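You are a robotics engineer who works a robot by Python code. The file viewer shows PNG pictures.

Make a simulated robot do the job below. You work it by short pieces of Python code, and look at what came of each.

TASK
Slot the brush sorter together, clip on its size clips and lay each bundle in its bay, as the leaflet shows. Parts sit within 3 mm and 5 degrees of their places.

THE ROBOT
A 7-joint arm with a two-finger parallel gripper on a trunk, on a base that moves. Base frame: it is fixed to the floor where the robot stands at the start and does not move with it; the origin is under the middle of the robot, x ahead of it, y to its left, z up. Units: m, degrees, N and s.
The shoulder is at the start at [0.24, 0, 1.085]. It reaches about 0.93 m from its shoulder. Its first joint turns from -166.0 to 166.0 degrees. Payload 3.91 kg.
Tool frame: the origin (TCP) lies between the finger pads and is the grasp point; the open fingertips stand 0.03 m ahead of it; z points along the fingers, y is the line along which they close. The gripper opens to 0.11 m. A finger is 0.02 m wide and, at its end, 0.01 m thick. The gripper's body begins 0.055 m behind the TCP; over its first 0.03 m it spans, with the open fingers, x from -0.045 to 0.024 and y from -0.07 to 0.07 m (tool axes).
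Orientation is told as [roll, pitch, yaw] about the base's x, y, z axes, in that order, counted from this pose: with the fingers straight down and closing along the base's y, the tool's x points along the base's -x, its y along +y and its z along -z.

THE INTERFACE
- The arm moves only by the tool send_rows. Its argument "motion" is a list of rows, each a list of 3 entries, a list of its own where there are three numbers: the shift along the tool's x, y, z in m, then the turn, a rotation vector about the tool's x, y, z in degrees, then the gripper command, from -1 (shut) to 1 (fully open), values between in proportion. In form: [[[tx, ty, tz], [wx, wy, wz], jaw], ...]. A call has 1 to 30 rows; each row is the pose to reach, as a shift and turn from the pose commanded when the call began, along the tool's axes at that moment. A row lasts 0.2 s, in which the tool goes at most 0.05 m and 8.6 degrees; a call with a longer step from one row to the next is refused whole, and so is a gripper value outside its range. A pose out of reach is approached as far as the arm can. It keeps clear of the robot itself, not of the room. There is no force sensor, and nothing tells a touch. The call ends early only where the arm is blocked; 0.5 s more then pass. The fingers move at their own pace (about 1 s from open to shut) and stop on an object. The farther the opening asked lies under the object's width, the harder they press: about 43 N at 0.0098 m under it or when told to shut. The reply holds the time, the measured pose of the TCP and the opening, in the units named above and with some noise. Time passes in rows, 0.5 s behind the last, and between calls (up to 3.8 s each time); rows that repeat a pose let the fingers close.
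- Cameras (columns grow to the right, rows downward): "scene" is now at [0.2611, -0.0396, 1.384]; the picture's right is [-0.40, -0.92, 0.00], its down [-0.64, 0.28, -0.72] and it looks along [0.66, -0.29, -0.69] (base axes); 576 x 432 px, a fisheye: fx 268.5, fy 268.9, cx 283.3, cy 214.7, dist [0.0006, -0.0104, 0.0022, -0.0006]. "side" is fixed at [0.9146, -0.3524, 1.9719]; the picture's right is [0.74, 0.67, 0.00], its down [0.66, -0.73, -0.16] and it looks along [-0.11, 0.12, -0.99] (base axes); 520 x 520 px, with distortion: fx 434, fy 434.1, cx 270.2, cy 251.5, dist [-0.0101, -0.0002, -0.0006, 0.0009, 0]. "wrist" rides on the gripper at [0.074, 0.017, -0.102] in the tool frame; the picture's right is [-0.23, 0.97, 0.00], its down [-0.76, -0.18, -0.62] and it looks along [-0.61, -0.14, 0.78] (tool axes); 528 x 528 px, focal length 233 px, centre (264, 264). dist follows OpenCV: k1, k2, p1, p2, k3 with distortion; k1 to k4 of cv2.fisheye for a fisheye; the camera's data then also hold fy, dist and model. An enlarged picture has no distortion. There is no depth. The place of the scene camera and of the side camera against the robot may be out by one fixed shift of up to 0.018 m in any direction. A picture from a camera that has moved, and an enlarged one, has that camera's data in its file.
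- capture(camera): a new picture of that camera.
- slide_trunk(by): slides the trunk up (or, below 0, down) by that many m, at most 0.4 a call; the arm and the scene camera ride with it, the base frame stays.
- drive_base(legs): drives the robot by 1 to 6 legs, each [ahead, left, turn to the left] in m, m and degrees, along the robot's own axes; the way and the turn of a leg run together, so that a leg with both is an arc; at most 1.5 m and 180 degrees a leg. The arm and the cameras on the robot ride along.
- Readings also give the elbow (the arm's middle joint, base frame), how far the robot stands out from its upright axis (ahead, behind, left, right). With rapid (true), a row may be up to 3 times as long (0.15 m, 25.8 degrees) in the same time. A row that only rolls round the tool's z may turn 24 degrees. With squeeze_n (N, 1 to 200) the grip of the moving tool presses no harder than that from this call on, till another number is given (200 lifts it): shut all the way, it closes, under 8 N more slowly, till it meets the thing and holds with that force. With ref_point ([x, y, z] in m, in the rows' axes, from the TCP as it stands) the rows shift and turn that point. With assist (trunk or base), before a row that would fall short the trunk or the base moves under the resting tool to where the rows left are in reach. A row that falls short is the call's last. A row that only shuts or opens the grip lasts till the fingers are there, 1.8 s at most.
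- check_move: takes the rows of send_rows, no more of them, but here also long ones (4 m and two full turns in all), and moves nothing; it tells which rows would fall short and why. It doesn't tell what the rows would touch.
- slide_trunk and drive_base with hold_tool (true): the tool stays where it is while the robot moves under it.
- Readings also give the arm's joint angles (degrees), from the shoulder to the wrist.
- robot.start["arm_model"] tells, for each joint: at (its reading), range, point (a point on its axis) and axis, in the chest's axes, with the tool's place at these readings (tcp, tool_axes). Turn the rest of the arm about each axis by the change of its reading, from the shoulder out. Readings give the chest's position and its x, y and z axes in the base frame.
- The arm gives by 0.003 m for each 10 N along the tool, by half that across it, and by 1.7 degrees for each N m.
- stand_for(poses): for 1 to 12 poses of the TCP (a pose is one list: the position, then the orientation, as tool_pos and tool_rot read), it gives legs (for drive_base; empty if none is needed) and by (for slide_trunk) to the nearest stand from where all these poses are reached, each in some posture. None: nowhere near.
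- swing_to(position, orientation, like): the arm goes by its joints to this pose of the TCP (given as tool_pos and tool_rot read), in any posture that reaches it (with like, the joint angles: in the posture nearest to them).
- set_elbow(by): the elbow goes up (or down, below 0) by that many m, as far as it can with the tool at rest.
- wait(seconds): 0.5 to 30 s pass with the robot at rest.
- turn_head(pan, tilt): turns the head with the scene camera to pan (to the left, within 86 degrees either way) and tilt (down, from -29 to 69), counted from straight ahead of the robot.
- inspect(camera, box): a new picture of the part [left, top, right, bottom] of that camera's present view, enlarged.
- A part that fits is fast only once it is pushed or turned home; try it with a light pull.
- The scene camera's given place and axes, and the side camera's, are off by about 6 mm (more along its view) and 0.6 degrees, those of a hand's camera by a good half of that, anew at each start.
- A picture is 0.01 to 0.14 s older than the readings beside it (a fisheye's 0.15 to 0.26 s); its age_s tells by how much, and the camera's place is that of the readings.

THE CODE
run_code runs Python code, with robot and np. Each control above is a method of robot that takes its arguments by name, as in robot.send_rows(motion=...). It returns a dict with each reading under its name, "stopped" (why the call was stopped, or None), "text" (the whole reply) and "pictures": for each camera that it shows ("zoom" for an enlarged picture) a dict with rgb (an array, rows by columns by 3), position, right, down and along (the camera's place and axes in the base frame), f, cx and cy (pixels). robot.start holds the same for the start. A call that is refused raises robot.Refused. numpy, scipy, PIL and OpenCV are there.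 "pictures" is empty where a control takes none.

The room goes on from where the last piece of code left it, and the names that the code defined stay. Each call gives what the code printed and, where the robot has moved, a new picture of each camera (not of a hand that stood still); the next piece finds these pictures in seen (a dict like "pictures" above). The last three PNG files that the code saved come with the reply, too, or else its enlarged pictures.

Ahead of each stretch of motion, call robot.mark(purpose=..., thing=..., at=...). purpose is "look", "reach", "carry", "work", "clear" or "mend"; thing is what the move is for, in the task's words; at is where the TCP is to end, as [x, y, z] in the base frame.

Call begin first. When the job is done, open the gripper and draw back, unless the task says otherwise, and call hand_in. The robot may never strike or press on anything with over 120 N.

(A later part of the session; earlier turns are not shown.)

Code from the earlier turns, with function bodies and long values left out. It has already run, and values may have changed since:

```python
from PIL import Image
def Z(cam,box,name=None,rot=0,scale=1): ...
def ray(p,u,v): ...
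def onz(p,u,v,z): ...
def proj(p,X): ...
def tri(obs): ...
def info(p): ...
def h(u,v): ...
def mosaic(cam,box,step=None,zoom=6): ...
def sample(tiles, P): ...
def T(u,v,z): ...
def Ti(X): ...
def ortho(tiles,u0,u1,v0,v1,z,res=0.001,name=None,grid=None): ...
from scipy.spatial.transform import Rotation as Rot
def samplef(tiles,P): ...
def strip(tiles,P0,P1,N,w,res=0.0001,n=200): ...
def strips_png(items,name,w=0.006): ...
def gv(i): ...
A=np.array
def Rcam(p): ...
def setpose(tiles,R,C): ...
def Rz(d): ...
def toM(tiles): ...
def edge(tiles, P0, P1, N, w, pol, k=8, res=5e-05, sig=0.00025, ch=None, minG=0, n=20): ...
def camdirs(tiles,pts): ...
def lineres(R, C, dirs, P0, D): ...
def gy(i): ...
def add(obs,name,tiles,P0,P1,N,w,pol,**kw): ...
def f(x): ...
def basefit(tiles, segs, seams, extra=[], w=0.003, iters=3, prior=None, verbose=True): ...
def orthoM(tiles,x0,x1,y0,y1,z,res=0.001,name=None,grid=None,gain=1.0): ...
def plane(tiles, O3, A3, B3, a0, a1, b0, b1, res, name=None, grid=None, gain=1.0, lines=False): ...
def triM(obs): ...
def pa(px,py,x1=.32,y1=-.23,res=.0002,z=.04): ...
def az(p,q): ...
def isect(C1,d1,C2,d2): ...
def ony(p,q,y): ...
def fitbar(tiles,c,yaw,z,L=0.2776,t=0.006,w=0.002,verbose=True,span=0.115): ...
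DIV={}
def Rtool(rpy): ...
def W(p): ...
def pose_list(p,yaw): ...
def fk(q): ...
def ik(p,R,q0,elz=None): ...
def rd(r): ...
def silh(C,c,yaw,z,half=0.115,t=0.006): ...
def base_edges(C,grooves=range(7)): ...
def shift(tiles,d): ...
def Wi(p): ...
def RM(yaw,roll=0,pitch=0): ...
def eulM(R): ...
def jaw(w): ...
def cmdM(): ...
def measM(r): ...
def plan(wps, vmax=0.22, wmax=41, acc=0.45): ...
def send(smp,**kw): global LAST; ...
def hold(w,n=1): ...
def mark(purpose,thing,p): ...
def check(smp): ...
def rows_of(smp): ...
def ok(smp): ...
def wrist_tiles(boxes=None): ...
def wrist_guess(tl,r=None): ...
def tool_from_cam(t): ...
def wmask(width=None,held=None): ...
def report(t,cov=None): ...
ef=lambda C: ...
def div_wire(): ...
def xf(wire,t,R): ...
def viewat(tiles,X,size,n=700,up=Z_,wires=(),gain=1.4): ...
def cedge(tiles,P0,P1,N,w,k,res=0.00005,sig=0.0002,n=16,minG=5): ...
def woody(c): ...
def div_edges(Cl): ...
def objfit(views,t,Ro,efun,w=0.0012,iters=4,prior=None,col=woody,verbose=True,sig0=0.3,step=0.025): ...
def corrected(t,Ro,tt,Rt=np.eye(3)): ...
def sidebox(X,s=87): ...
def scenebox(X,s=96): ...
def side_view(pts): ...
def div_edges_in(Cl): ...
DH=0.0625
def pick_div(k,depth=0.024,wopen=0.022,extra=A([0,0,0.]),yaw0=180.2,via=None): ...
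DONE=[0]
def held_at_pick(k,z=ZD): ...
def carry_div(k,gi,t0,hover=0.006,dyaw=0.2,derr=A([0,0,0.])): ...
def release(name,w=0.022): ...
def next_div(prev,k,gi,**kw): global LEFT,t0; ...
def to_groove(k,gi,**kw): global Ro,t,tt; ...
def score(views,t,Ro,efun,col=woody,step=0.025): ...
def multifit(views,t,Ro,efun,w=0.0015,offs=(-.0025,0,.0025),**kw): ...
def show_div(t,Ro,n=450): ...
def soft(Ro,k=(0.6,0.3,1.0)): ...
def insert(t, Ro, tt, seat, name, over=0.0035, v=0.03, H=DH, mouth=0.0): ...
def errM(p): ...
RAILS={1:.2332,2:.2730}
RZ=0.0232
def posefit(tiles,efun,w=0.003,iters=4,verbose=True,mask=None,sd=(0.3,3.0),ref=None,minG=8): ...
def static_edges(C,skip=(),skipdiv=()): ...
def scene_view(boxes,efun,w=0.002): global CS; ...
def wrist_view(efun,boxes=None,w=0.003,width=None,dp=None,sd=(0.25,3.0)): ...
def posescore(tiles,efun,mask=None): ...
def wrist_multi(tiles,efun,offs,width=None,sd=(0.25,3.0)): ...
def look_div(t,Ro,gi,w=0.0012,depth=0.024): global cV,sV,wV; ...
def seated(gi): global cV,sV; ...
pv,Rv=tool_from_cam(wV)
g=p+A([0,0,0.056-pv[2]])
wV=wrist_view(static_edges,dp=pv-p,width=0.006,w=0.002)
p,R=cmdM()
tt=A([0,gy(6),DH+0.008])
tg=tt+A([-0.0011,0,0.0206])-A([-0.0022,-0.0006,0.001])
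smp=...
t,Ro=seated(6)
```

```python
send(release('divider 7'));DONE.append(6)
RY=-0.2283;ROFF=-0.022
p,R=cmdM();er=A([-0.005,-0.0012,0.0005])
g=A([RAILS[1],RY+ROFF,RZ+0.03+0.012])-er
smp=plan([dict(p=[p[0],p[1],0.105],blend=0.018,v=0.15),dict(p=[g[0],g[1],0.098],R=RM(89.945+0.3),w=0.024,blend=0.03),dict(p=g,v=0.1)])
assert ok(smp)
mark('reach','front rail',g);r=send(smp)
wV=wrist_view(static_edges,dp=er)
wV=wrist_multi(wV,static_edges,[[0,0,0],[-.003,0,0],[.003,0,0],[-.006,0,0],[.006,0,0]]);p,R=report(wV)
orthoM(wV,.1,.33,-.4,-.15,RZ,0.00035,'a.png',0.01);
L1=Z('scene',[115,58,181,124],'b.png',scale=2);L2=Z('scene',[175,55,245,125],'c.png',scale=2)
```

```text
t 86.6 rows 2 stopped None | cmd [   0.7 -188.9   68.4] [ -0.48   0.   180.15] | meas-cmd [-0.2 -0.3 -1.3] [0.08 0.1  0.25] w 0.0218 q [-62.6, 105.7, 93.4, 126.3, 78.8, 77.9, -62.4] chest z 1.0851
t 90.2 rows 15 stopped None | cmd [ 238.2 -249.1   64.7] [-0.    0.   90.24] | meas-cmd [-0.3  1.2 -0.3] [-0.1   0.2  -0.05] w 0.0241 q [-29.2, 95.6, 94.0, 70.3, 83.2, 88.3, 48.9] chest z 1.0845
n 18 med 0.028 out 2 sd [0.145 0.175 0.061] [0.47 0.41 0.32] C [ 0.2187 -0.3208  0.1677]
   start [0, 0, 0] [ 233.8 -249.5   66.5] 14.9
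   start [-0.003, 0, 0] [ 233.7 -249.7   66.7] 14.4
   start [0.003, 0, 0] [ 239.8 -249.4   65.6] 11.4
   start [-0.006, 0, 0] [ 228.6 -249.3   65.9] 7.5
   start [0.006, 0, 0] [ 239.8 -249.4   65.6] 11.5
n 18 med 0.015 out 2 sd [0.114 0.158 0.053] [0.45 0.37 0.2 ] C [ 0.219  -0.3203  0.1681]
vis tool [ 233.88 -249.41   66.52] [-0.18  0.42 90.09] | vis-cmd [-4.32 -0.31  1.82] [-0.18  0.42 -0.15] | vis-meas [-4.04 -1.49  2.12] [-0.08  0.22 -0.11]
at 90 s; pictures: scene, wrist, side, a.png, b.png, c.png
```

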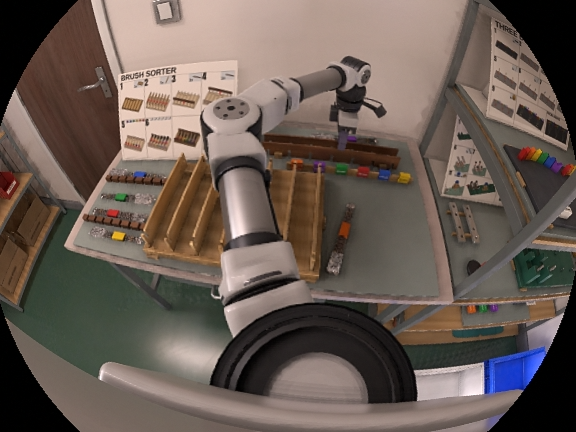

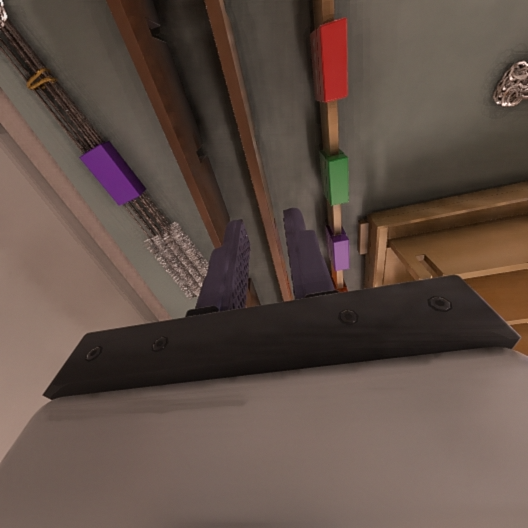

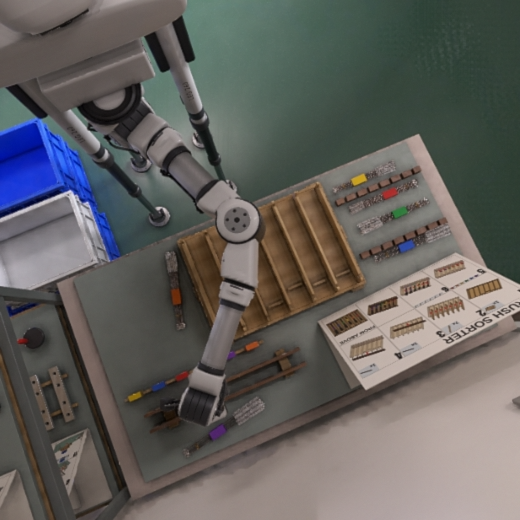

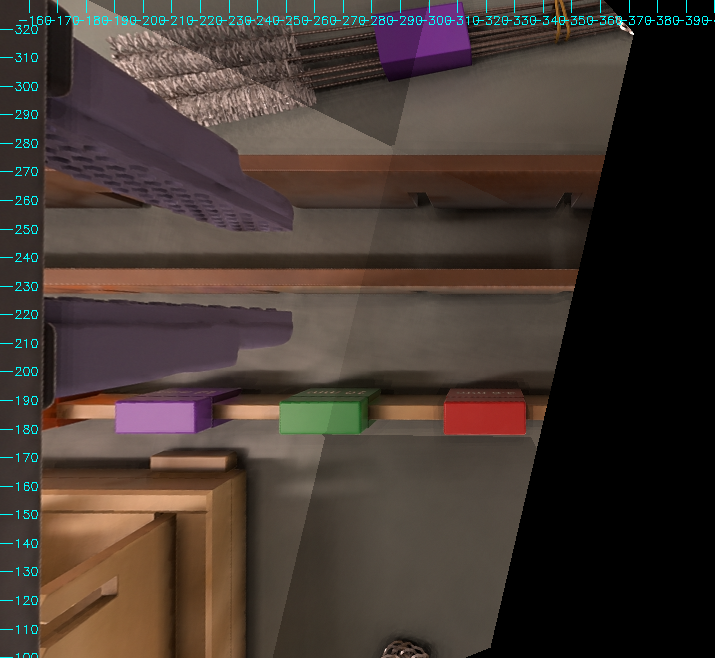

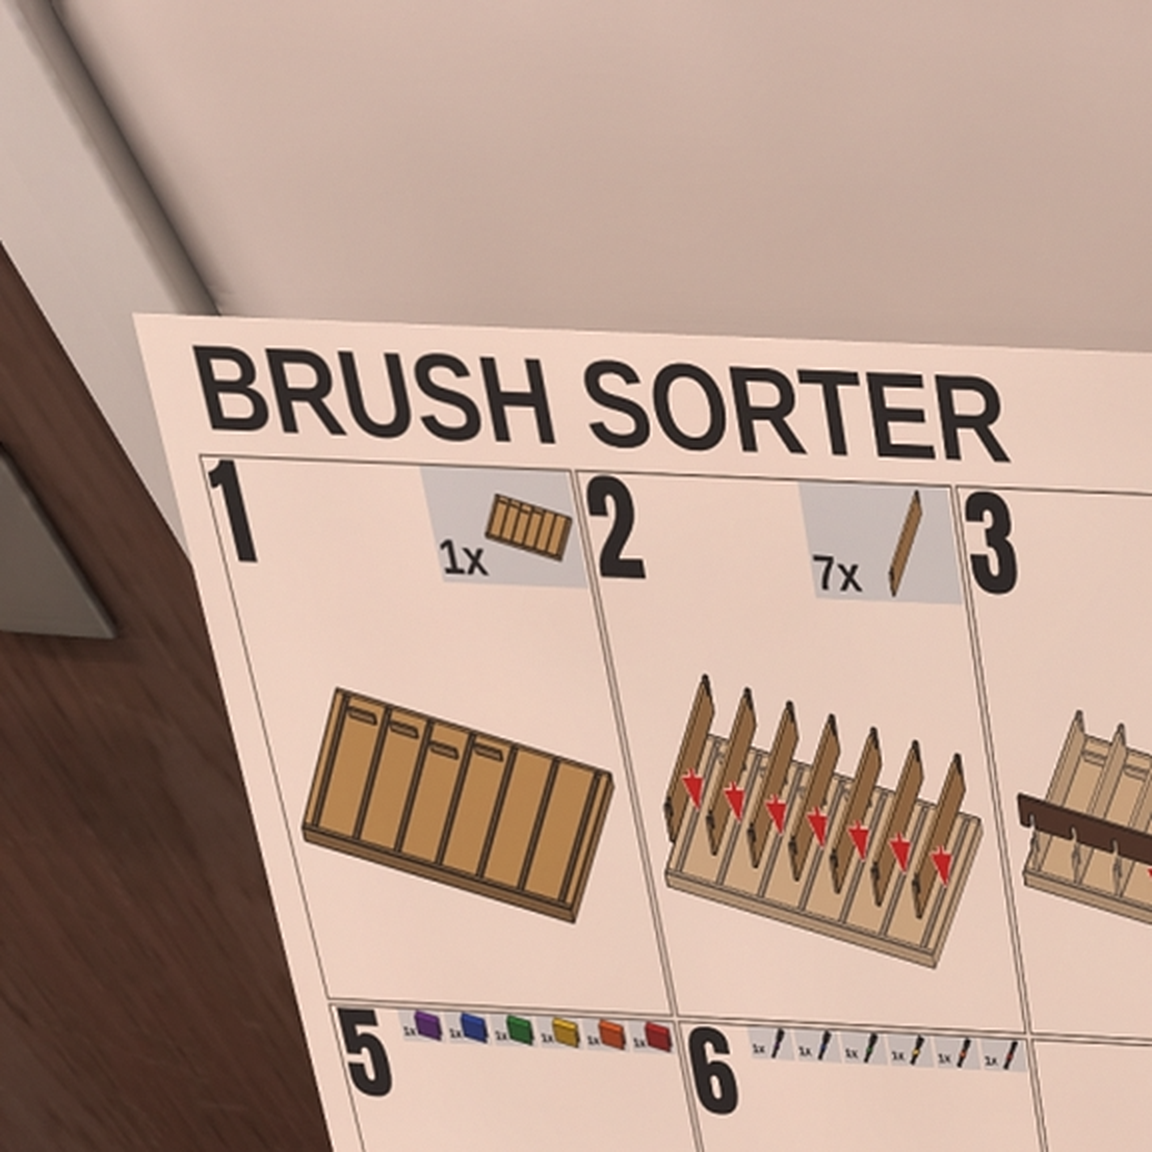

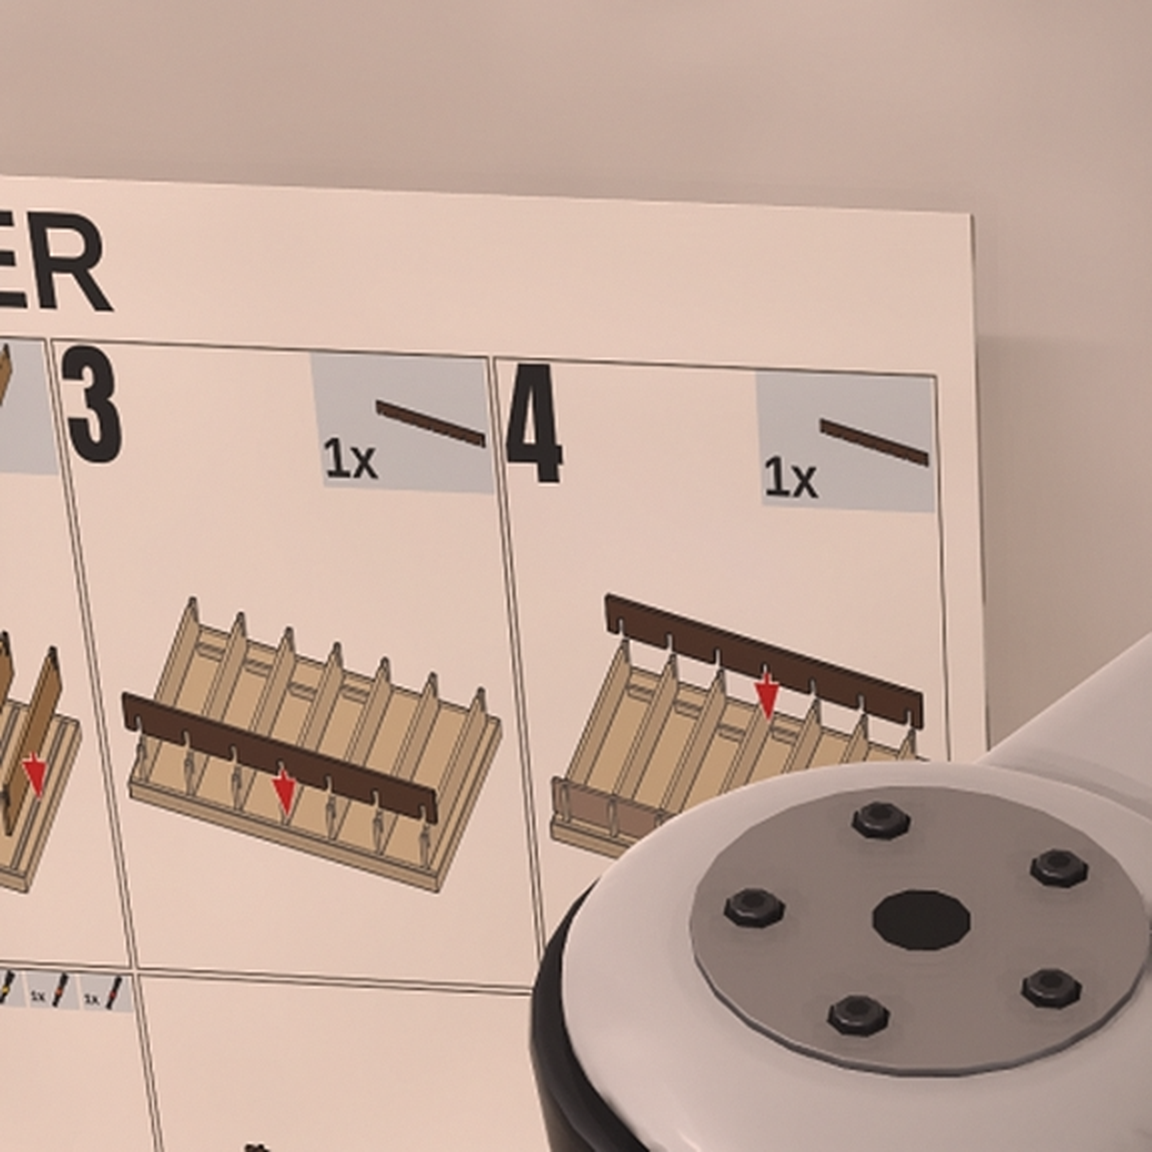

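```python
RL=0.2084;RH=0.048
def rail_wire():
    prof=[(-RL,0),(RL,0),(RL,-RH)]
    for i in range(7):
        a=gy(i);prof+=[(a+.0053,-RH),(a+.0033,-RH+.002),(a+.0033,-.024),(a-.0033,-.024),(a-.0033,-RH+.002),(a-.0053,-RH)]
    prof+=[(-RL,-RH)];L=[]
    for i in range(len(prof)):
        a,c=prof[i];a2,c2_=prof[(i+1)%len(prof)]
        for b in(-.003,.003): L.append((A([a,b,c]),A([a2,b,c2_])))
        L.append((A([a,-.003,c]),A([a,.003,c])))
    return L
def rail_edges(Cl,low=True):
    sb=np.sign(Cl[1]);E=[];b=0.003;bv=0.0001
    for i in range(6):
        a0,a1=gy(i+1)+.008,gy(i)-.008
        E.append((A([a0,-sb*(b-bv),-bv]),A([a1,-sb*(b-bv),-bv]),1))
        if abs(Cl[1])<0.006: E.append((A([a0,sb*(b-bv),-bv]),A([a1,sb*(b-bv),-bv]),1))
        elif low: E.append((A([a0,sb*(b-bv),-RH+bv]),A([a1,sb*(b-bv),-RH+bv]),0.7))
    for sa in(-1,1):
        if abs(Cl[1])>0.05: E.append((A([sa*RL,sb*b if Cl[0]*sa<RL else -sb*b,-.003]),A([sa*RL,sb*b if Cl[0]*sa<RL else -sb*b,-.04]),1))
        if Cl[0]*sa<RL and Cl[2]>0.8: E.append((A([sa*RL,-.002,0]),A([sa*RL,.002,0]),1))
    if low and abs(Cl[1])>0.05:
        for i in range(7):
            s_=np.sign(Cl[0]-gy(i));E.append((A([gy(i)+s_*.0033,sb*b,-.026]),A([gy(i)+s_*.0033,sb*b,-.044]),0.6))
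    return E
def brown(c): return c[0]>1.4*c[2] and c[0]>1.33*c[1] and c[0]>35
pv,Rv=tool_from_cam(wV)
p,R=cmdM();g=p+A([RAILS[1],RY+ROFF,RZ+0.03-0.02])-pv
mark('reach','front rail',g)
r=send(plan([dict(p=g,v=0.08)])+[(g,R,0.0)])
RIN=[2]
t0=A([RAILS[1],RY,RZ])
sV=side_view([t0+[0,-.15,0],t0+[0,.15,0]])
cV=scene_view([scenebox(t0+[0,-.13,-.02]),scenebox(t0+[0,.1,-.02]),scenebox([0,-.2,0],130)],static_edges)
t0,Ro=objfit([(cV,None),(sV,None)],t0,Rz(89.945),rail_edges,col=brown,prior=[0.5,0.5,0.5,2,2,1])
wi=xf(rail_wire(),t0,Ro)
Image.fromarray(np.hstack([viewat(cV,t0+[0,-.18,-.02],.1,600,wires=wi,gain=1.8),viewat(sV,t0+[0,.19,-.02],.06,600,wires=wi,gain=1.8)])).save('a.png')
wV=wrist_view(static_edges,dp=pv-p,width=0.006,w=0.002);pv,Rv=report(wV)
```

```text
t 92.1 rows 4 stopped None | cmd [ 237.5 -250.    31.4] [-0.    0.   90.24] | meas-cmd [-1.1  1.2 -1.9] [ 0.   -0.    0.16] w 0.0048 q [-29.4, 93.1, 95.8, 71.1, 85.1, 85.5, 48.3] chest z 1.0845
n 36 med 0.026 out 0 sd [0.02  0.036 0.018] [0.3  0.26 0.54] C [-0.3751 -0.1594  0.5208]
obj t [ 232.9  -228.34   23.49] rot [ 6.000e-02 -1.320e+00  9.004e+01] sd [0.08 0.08 0.1 ] [0.05 0.23 0.03] {0: (14, 0.04), 1: (6, 0.02)}
n 9 med 0.016 out 1 sd [0.167 0.244 0.096] [0.61 0.36 0.16] C [ 0.2175 -0.3214  0.1341]
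vis tool [ 232.41 -249.74   33.07] [ 0.21  0.18 90.36] | vis-cmd [-5.11  0.24  1.69] [0.21 0.18 0.11] | vis-meas [-4.05 -0.92  3.57] [ 0.21  0.18 -0.04]
at 92 s; pictures: scene, wrist, side, a.png
```

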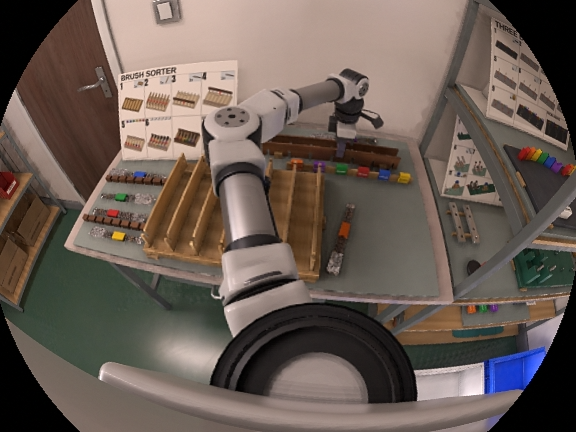

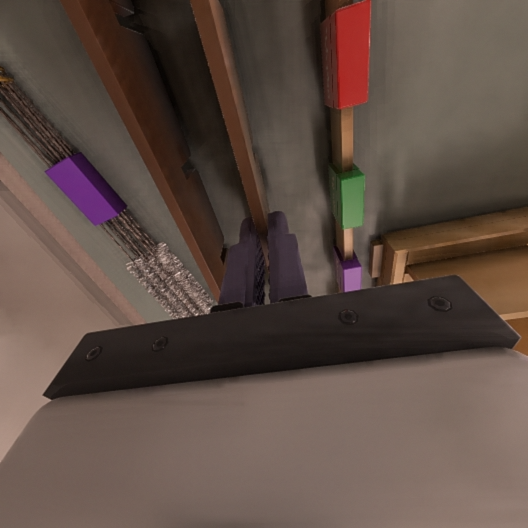

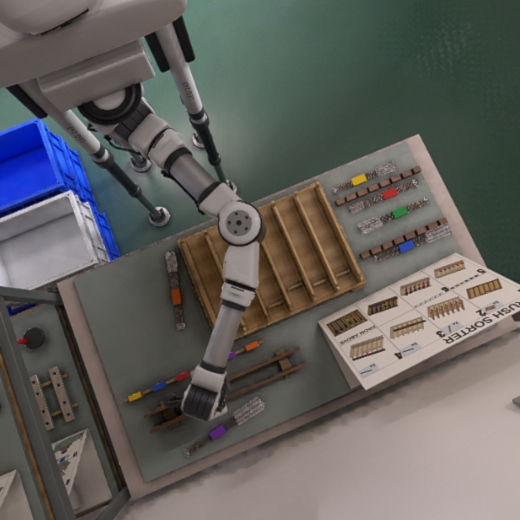

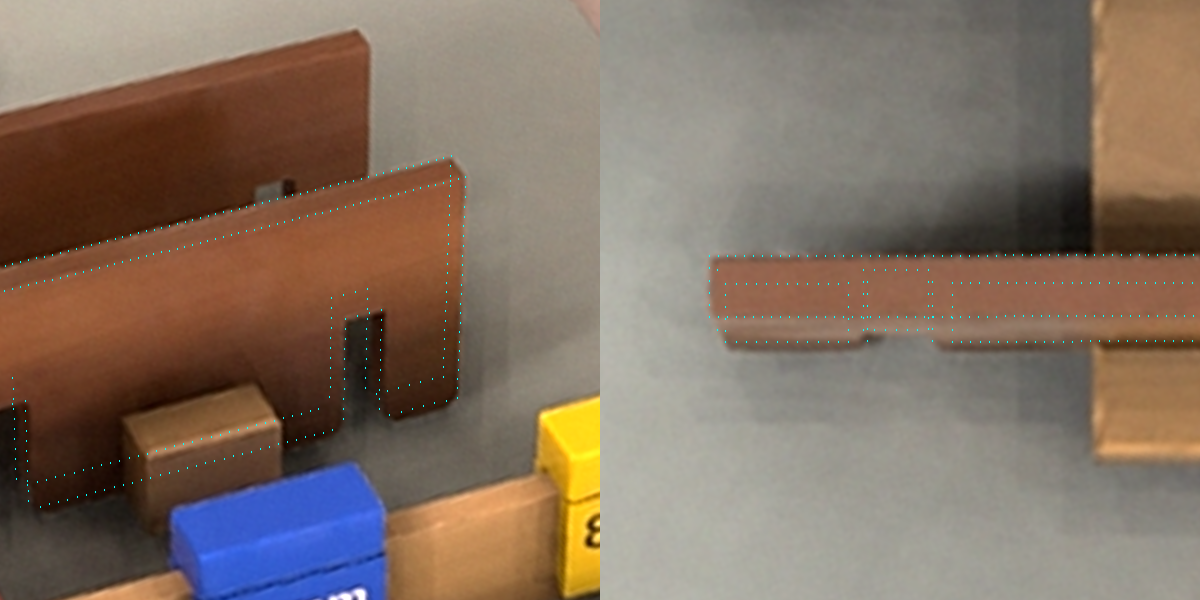

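```python
RH=0.049
def look_rail(t,Ro,low=True,offs=(0,),w=0.002,boxes=None,prior=[0.5,0.5,0.5,4,4,4]):
    global cV,sV
    cV=scene_view(boxes or [scenebox(t+[0,-.15,-.02]),scenebox(t+[0,0,-.02]),scenebox(t+[0,.15,-.02]),scenebox([0.2,-.33,0.0],110),scenebox([0.1,-.15,0.0],110)],static_edges)
    sV=side_view([t+[0,-.15,0],t+[0,.15,0],t])
    best=None;ef=lambda C: rail_edges(C,low);vw=[(cV,None),(sV,None)]
    for o in offs:
        a,b=objfit(vw,t+A(o),Ro,ef,col=brown,w=w,iters=5,prior=prior,verbose=False);s_=score(vw,a,b,ef,brown);print('   start',o,(a*1e3).round(1),round(s_,1))
        if best is None or s_>best[0]: best=(s_,a,b)
    t,Ro=objfit(vw,best[1],best[2],ef,col=brown,w=0.0008,iters=2,prior=prior);show_rail(t,Ro);return t,Ro
def show_rail(t,Ro,n=480):
    wi=xf(rail_wire(),t,Ro)
    Image.fromarray(np.vstack([np.hstack([viewat(cV,t+[0,y,-.035],.11,n,wires=wi,gain=1.6) for y in (.17,0,-.17)]),np.hstack([viewat(sV,t+[0,y,-.025],.07,n,wires=wi,gain=1.6) for y in (.18,.064,-.18)])])).save('a.png')
p,R=cmdM();tt=A([-0.1268,0,0.056+RH]);tg=tt+A([0,-0.0214,0.0097])-A([-0.001,-0.001,0.001])
smp=plan([dict(p=[p[0],p[1],0.132],blend=0.025,v=0.12),dict(p=[tg[0],tg[1],0.130],R=RM(90.25),blend=0.02),dict(p=tg,v=0.06)])
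assert ok(smp)
mark('carry','front rail',tg);r=send(smp)
t,Ro=look_rail(tt,Rz(90),offs=[[0,0,0],[.003,0,0],[-.003,0,0],[0,.003,0],[0,-.003,0]])
```

```text
t 95.8 rows 16 stopped None | cmd [-125.8  -20.4  113.7] [-0.    0.   90.25] | meas-cmd [ 0.7  2.5 -1.2] [-0.1  -0.    0.15] w 0.0048 q [-102.7, 95.9, 78.2, 139.2, 77.2, 93.2, 52.2] chest z 1.088
n 45 med 0.057 out 0 sd [0.02  0.037 0.018] [0.26 0.29 0.53] C [-0.3747 -0.1593  0.5239]
   start [0, 0, 0] [-125.1    2.   106.9] 45.3
   start [0.003, 0, 0] [-125.1    2.1  106.9] 45.0
   start [-0.003, 0, 0] [-1.268e+02 -1.000e-01  1.004e+02] 35.8
   start [0, 0.003, 0] [-125.1    2.1  106.9] 45.0
   start [0, -0.003, 0] [-126.7   -2.8  100.8] 28.4
obj t [-125.11    2.09  106.87] rot [ 0.1   0.14 89.97] sd [0.06 0.1  0.12] [0.06 0.12 0.02] {0: (18, 0.08), 1: (18, 0.07)}
at 96 s; pictures: scene, wrist, side, a.png
```

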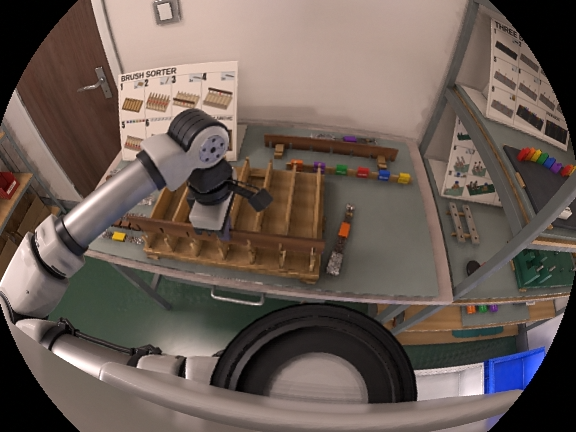

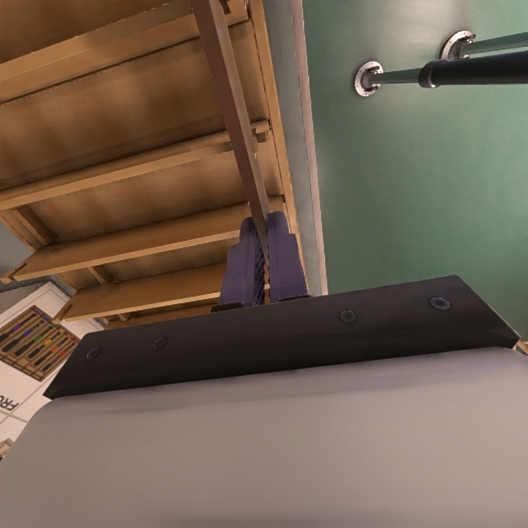

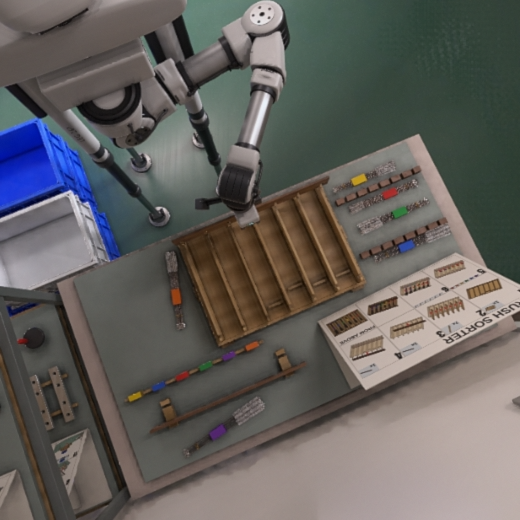

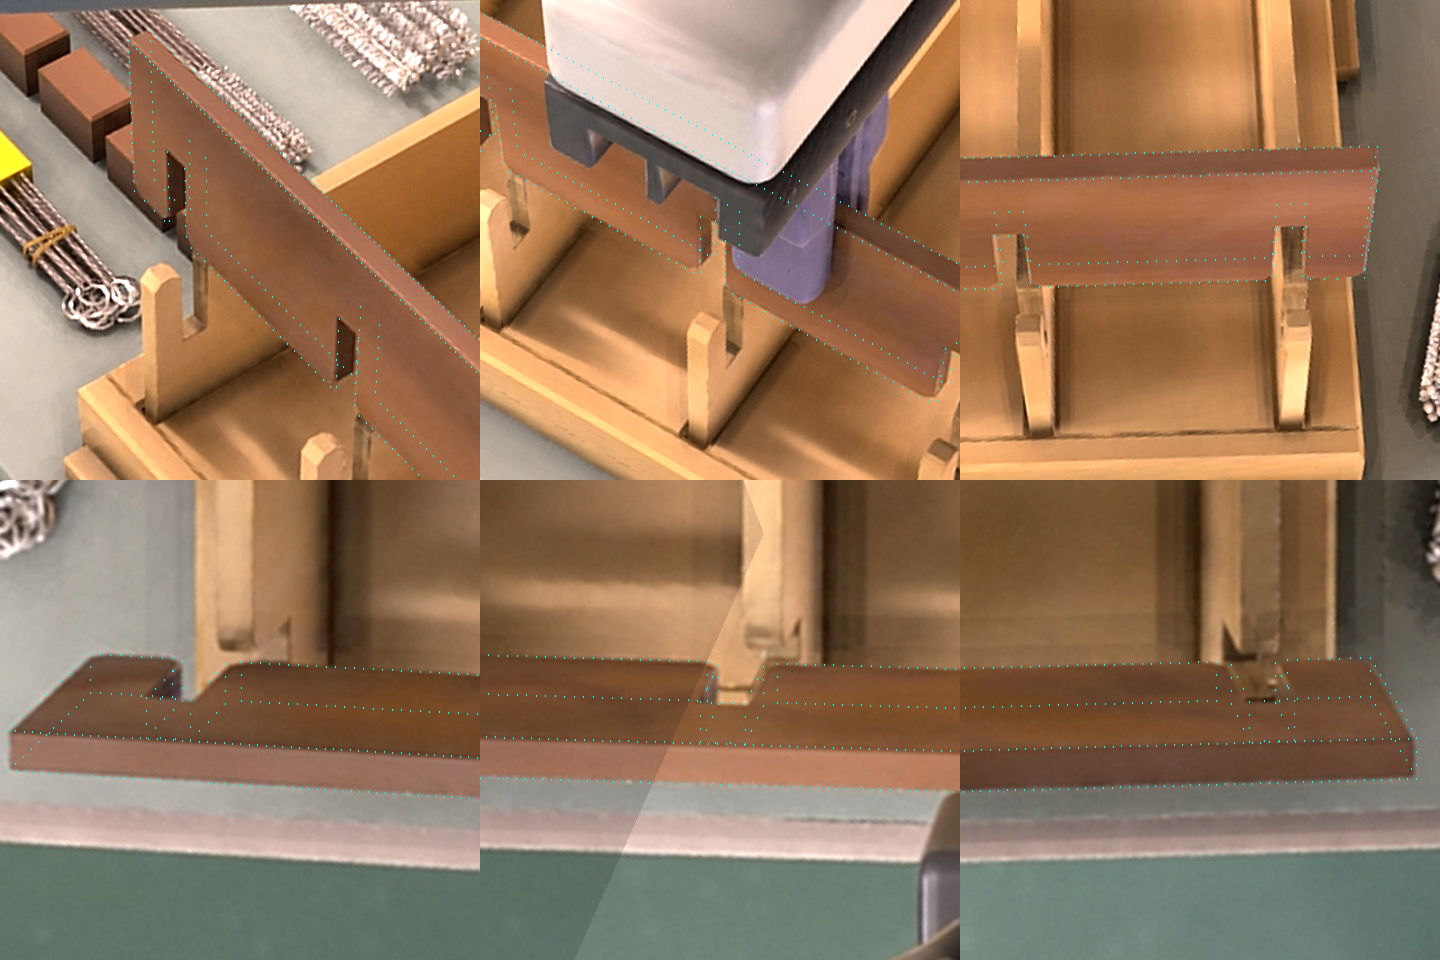

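```python
sF=side_view([[.1,.15,.05],[.1,-.02,.05],[.1,-.15,.05],[-.05,.15,.05],[-.05,-.15,.05]])
DP={}
for i in range(7):
    DP[i]=objfit([(sF,None)],A([0,gy(i),0.0497]),np.eye(3),lambda C:[e for e in div_edges_in(C) if e[1][0]>0],w=0.0012,prior=[0.05,0.05,0.1,3,3,0.05],verbose=False)
    print(i,((DP[i][0]-A([0,gy(i),0]))*1e3).round(2))
tt=A([-0.1268,0.0001,0.029+RH])
p1,R1=corrected(t,Ro,A([tt[0],tt[1],t[2]-0.006]),Rot.from_euler('xyz',[0.05,0.1,90],degrees=True).as_matrix() if False else Rot.from_euler('xy',[0.05,0.1],degrees=True).as_matrix()@Rz(90))
p2=p1+A([0,0,tt[2]-(t[2]-0.006)])
mark('carry','front rail',p2)
r=send(plan([dict(p=p1,R=R1,v=0.02,blend=0.002),dict(p=p2,v=0.04)]))
t,Ro=look_rail(tt,Rz(90),offs=[[0,0,0],[.0015,0,0],[-.0015,0,0]],w=0.0015)
```

```text
0 [ 0.96 -0.13 49.7 ]
1 [-0.79 -0.06 49.7 ]
2 [ 0.74  0.23 49.7 ]
3 [ 6.50e-01 -4.00e-02  4.97e+01]
4 [ 0.72  0.19 49.7 ]
5 [ 6.50e-01 -4.00e-02  4.97e+01]
6 [-1.70e-01 -2.00e-02  4.97e+01]
t 97.2 rows 5 stopped None | cmd [-127.5  -22.4   84.8] [-5.000e-02 -4.000e-02  9.028e+01] | meas-cmd [ 1.3  1.7 -0.9] [-0.05  0.03  0.12] w 0.0048 q [-102.9, 94.2, 83.0, 140.7, 81.9, 91.2, 51.4] chest z 1.088
n 45 med 0.056 out 0 sd [0.019 0.035 0.019] [0.25 0.29 0.5 ] C [-0.3746 -0.1592  0.5234]
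   start [0, 0, 0] [-127.4   -0.8   78.6] 51.2
   start [0.0015, 0, 0] [-128.     0.3   76.5] 27.2
   start [-0.0015, 0, 0] [-127.4   -0.8   78.6] 51.2
obj t [-127.38   -0.73   78.59] rot [3.000e-02 1.800e-01 9.004e+01] sd [0.06 0.11 0.11] [0.05 0.1  0.02] {0: (16, 0.08), 1: (17, 0.03)}
at 97 s; pictures: scene, wrist, side, a.png
```

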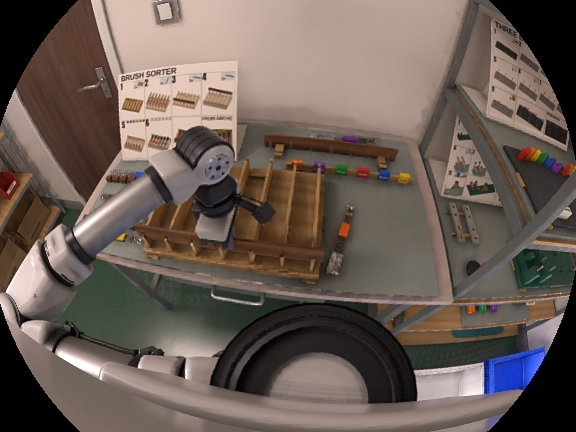

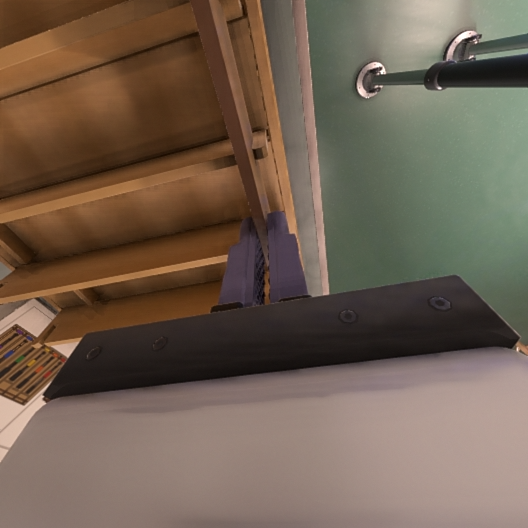

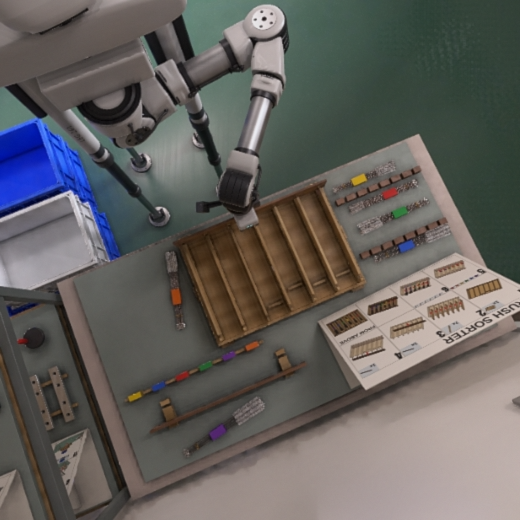

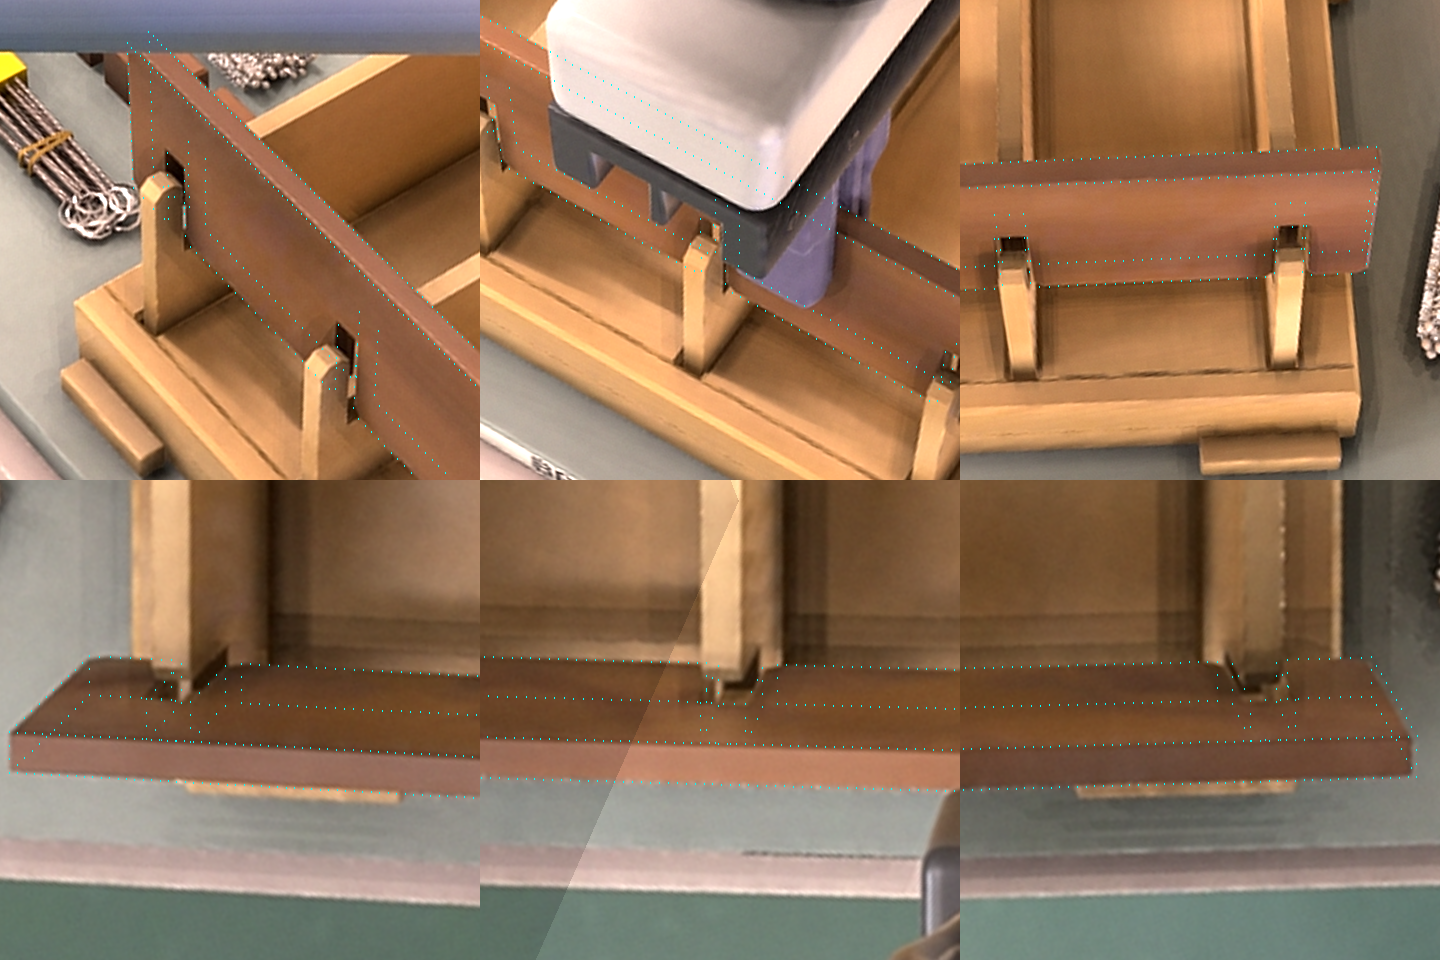

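```python
p,R=cmdM();p1=p+A([0.0004,0.0003,-0.002]);p2=p+A([0.0004,0.0003,0.049-0.005-t[2]])
mark('work','front rail',p2)
r=send(plan([dict(p=p1,v=0.02,blend=0.001),dict(p=p2,v=0.03)]))
t,Ro=look_rail(A([-0.127,0,0.0495]),Rz(90),low=False,offs=[[0,0,0],[0,0,.003]],w=0.0015)
```

```text
t 98.8 rows 7 stopped None | cmd [-127.1  -22.1   50.3] [-5.000e-02 -4.000e-02  9.028e+01] | meas-cmd [-0.8  1.4  5.8] [ 0.05 -0.06  0.02] w 0.0048 q [-102.8, 92.5, 88.1, 141.2, 87.0, 89.2, 51.2] chest z 1.087
n 48 med 0.063 out 0 sd [0.02  0.038 0.017] [0.26 0.26 0.57] C [-0.3748 -0.1591  0.5237]
   start [0, 0, 0] [-127.8   -0.7   49.9] 22.7
   start [0, 0, 0.003] [-128.3   -0.9   48.2] 16.6
obj t [-127.83   -0.67   49.92] rot [ 0.16  2.28 89.96] sd [0.05 0.1  0.12] [0.05 0.38 0.02] {0: (5, 0.01), 1: (9, 0.05)}
at 99 s; pictures: scene, wrist, side, a.png
```

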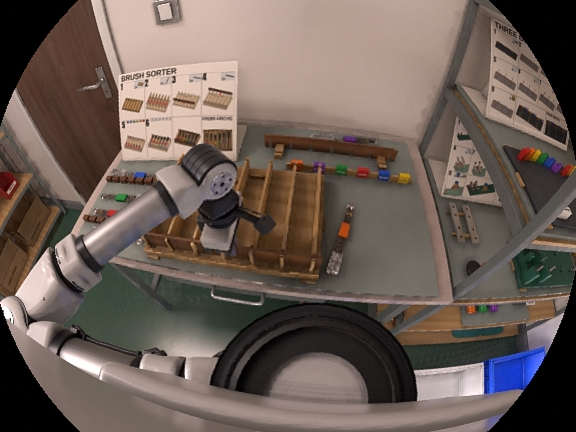

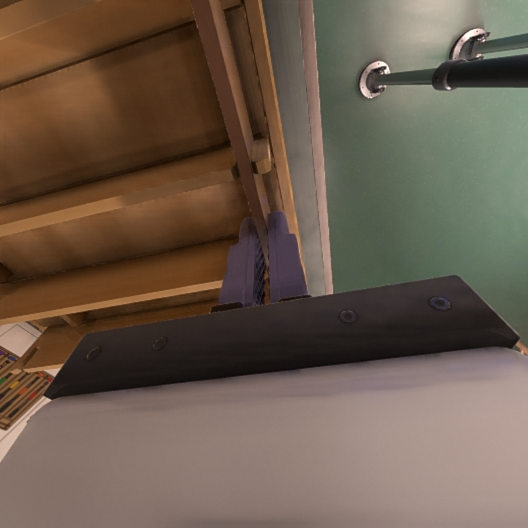

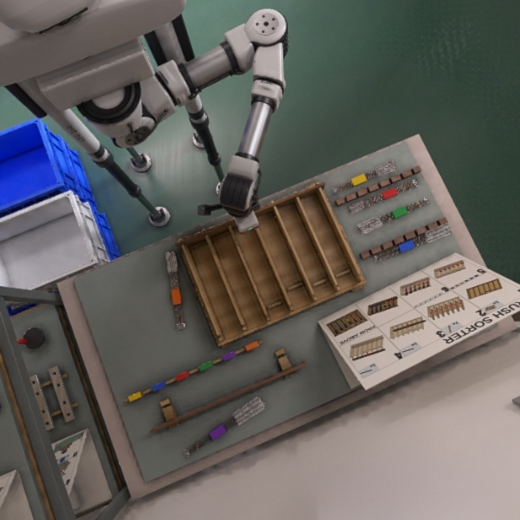

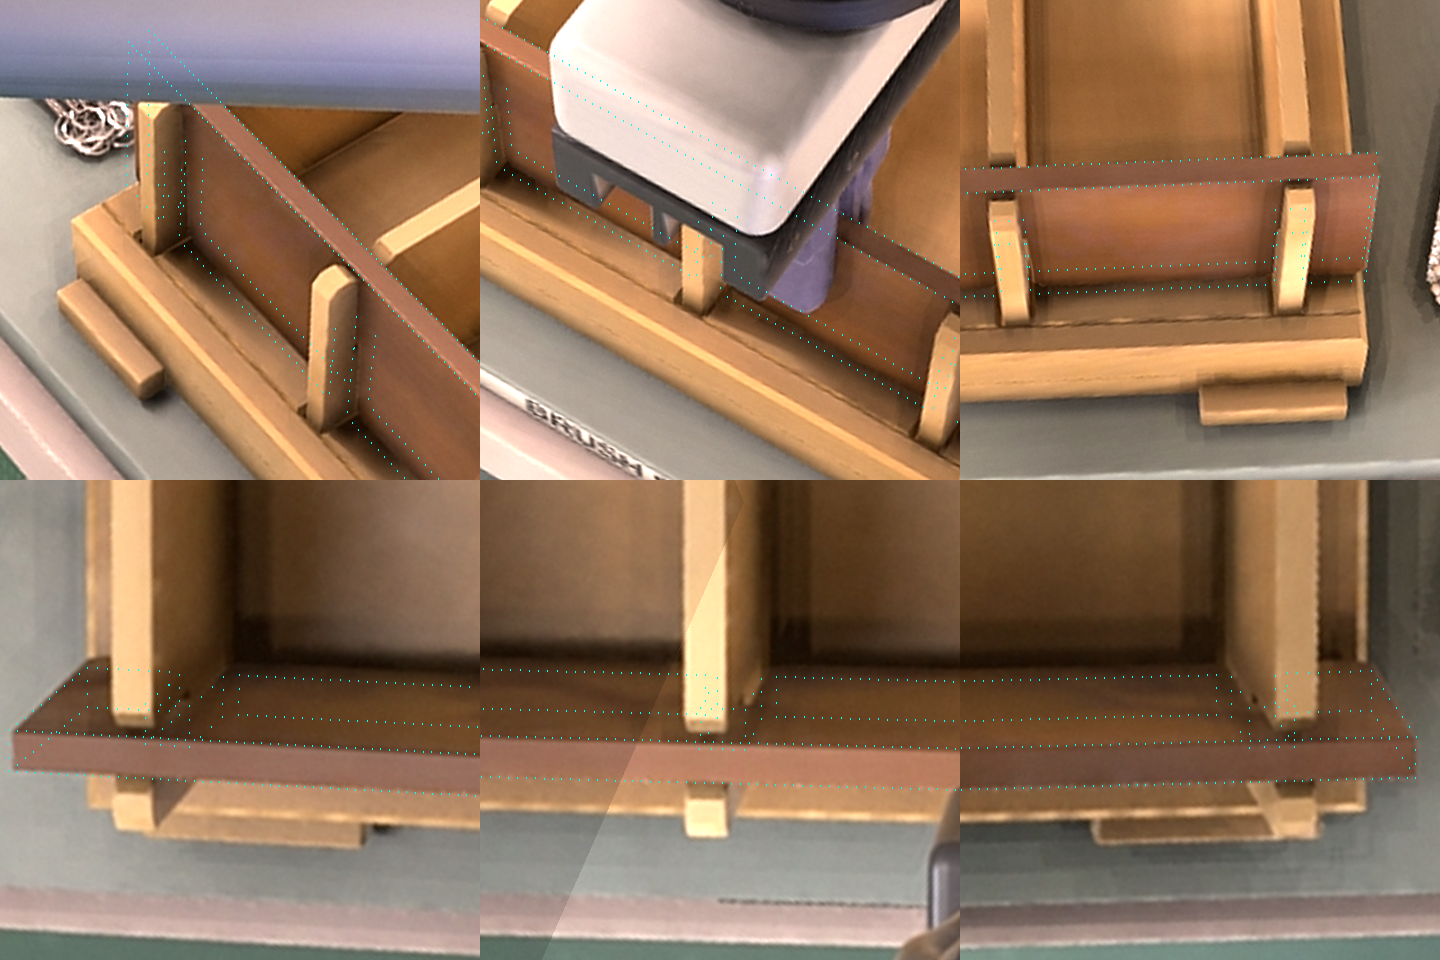

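```python
p,R=cmdM();mark('clear','front rail',p+[0,0,0.005])
send([(p+[0,0,0.005],R,0.0),(p+[0,0,0.005],R,0.022)])
p,R=cmdM();er=A([-0.0054,-0.0001,0.001])
g=A([RAILS[2],RY+ROFF,RZ+0.03-0.02])-er;Rg=RM(89.945+0.25)
smp=plan([dict(p=[p[0],p[1],0.107],blend=0.018,v=0.15),dict(p=[g[0],g[1],0.102],R=Rg,w=0.024,blend=0.03),dict(p=g,v=0.1)])
print(A([s[0] for s in smp]).round(3)[[0,1,2,3,-6,-5,-4,-3,-2,-1]])
assert ok(smp)
mark('reach','back rail',g);r=send(smp+[(g,Rg,0.0)])
RIN=[]
t0=A([RAILS[2],RY,RZ+0.0003])
sV=side_view([t0+[0,-.15,0],t0+[0,.15,0]])
cV=scene_view([scenebox(t0+[0,-.13,-.02]),scenebox(t0+[0,.1,-.02]),scenebox([0,-.2,0],130)],static_edges)
t0,Ro=objfit([(cV,None),(sV,None)],t0,Rz(89.945),rail_edges,col=brown,prior=[0.5,0.2,0.5,2,2,1])
wi=xf(rail_wire(),t0,Ro)
Image.fromarray(np.hstack([viewat(cV,t0+[0,-.18,-.02],.1,600,wires=wi,gain=1.8),viewat(sV,t0+[0,.19,-.02],.06,600,wires=wi,gain=1.8)])).save('a.png')
wV=wrist_view(static_edges,dp=er,width=0.006,w=0.002);pv,Rv=report(wV)
```

```text
t 99.6 rows 2 stopped None | cmd [-127.1  -22.1   55.3] [-5.000e-02 -4.000e-02  9.028e+01] | meas-cmd [-0.8  1.2  0.6] [ 0.05 -0.06  0.02] w 0.0219 q [-102.9, 92.6, 88.0, 141.3, 86.8, 89.2, 51.1] chest z 1.0868
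[[-0.127 -0.022  0.064]
 [-0.127 -0.022  0.088]
 [-0.106 -0.034  0.107]
 [-0.069 -0.055  0.106]
 [ 0.227 -0.222  0.103]
 [ 0.263 -0.242  0.1  ]
 [ 0.278 -0.25   0.079]
 [ 0.278 -0.25   0.06 ]
 [ 0.278 -0.25   0.041]
 [ 0.278 -0.25   0.032]]
t 104.1 rows 18 stopped None | cmd [ 278.4 -250.2   32.2] [ 0.   0.  90.2] | meas-cmd [ 0.4 -0.  -0.8] [-0.2 -0.   0.1] w 0.0051 q [-22.5, 92.2, 95.0, 56.3, 85.1, 87.0, 55.9] chest z 1.0824
n 25 med 0.049 out 0 sd [0.029 0.04  0.018] [0.33 0.29 0.53] C [-0.3753 -0.1593  0.5187]
obj t [ 273.56 -228.16   23.83] rot [ 3.000e-02 -2.000e-02  8.994e+01] sd [0.19 0.17 0.18] [0.08 0.24 0.08] {0: (10, 0.05), 1: (4, 0.03)}
n 3 med 0.003 out 0 sd [0.244 0.244 0.247] [0.7  0.61 0.67] C [ 0.258  -0.3229  0.1348]
vis tool [ 273.08 -251.32   33.82] [ 0.19  0.2  90.2 ] | vis-cmd [-5.32 -1.12  1.62] [0.19 0.2  0.01] | vis-meas [-5.76 -1.08  2.42] [ 0.39  0.21 -0.1 ]
at 104 s; pictures: scene, wrist, side, a.png
```

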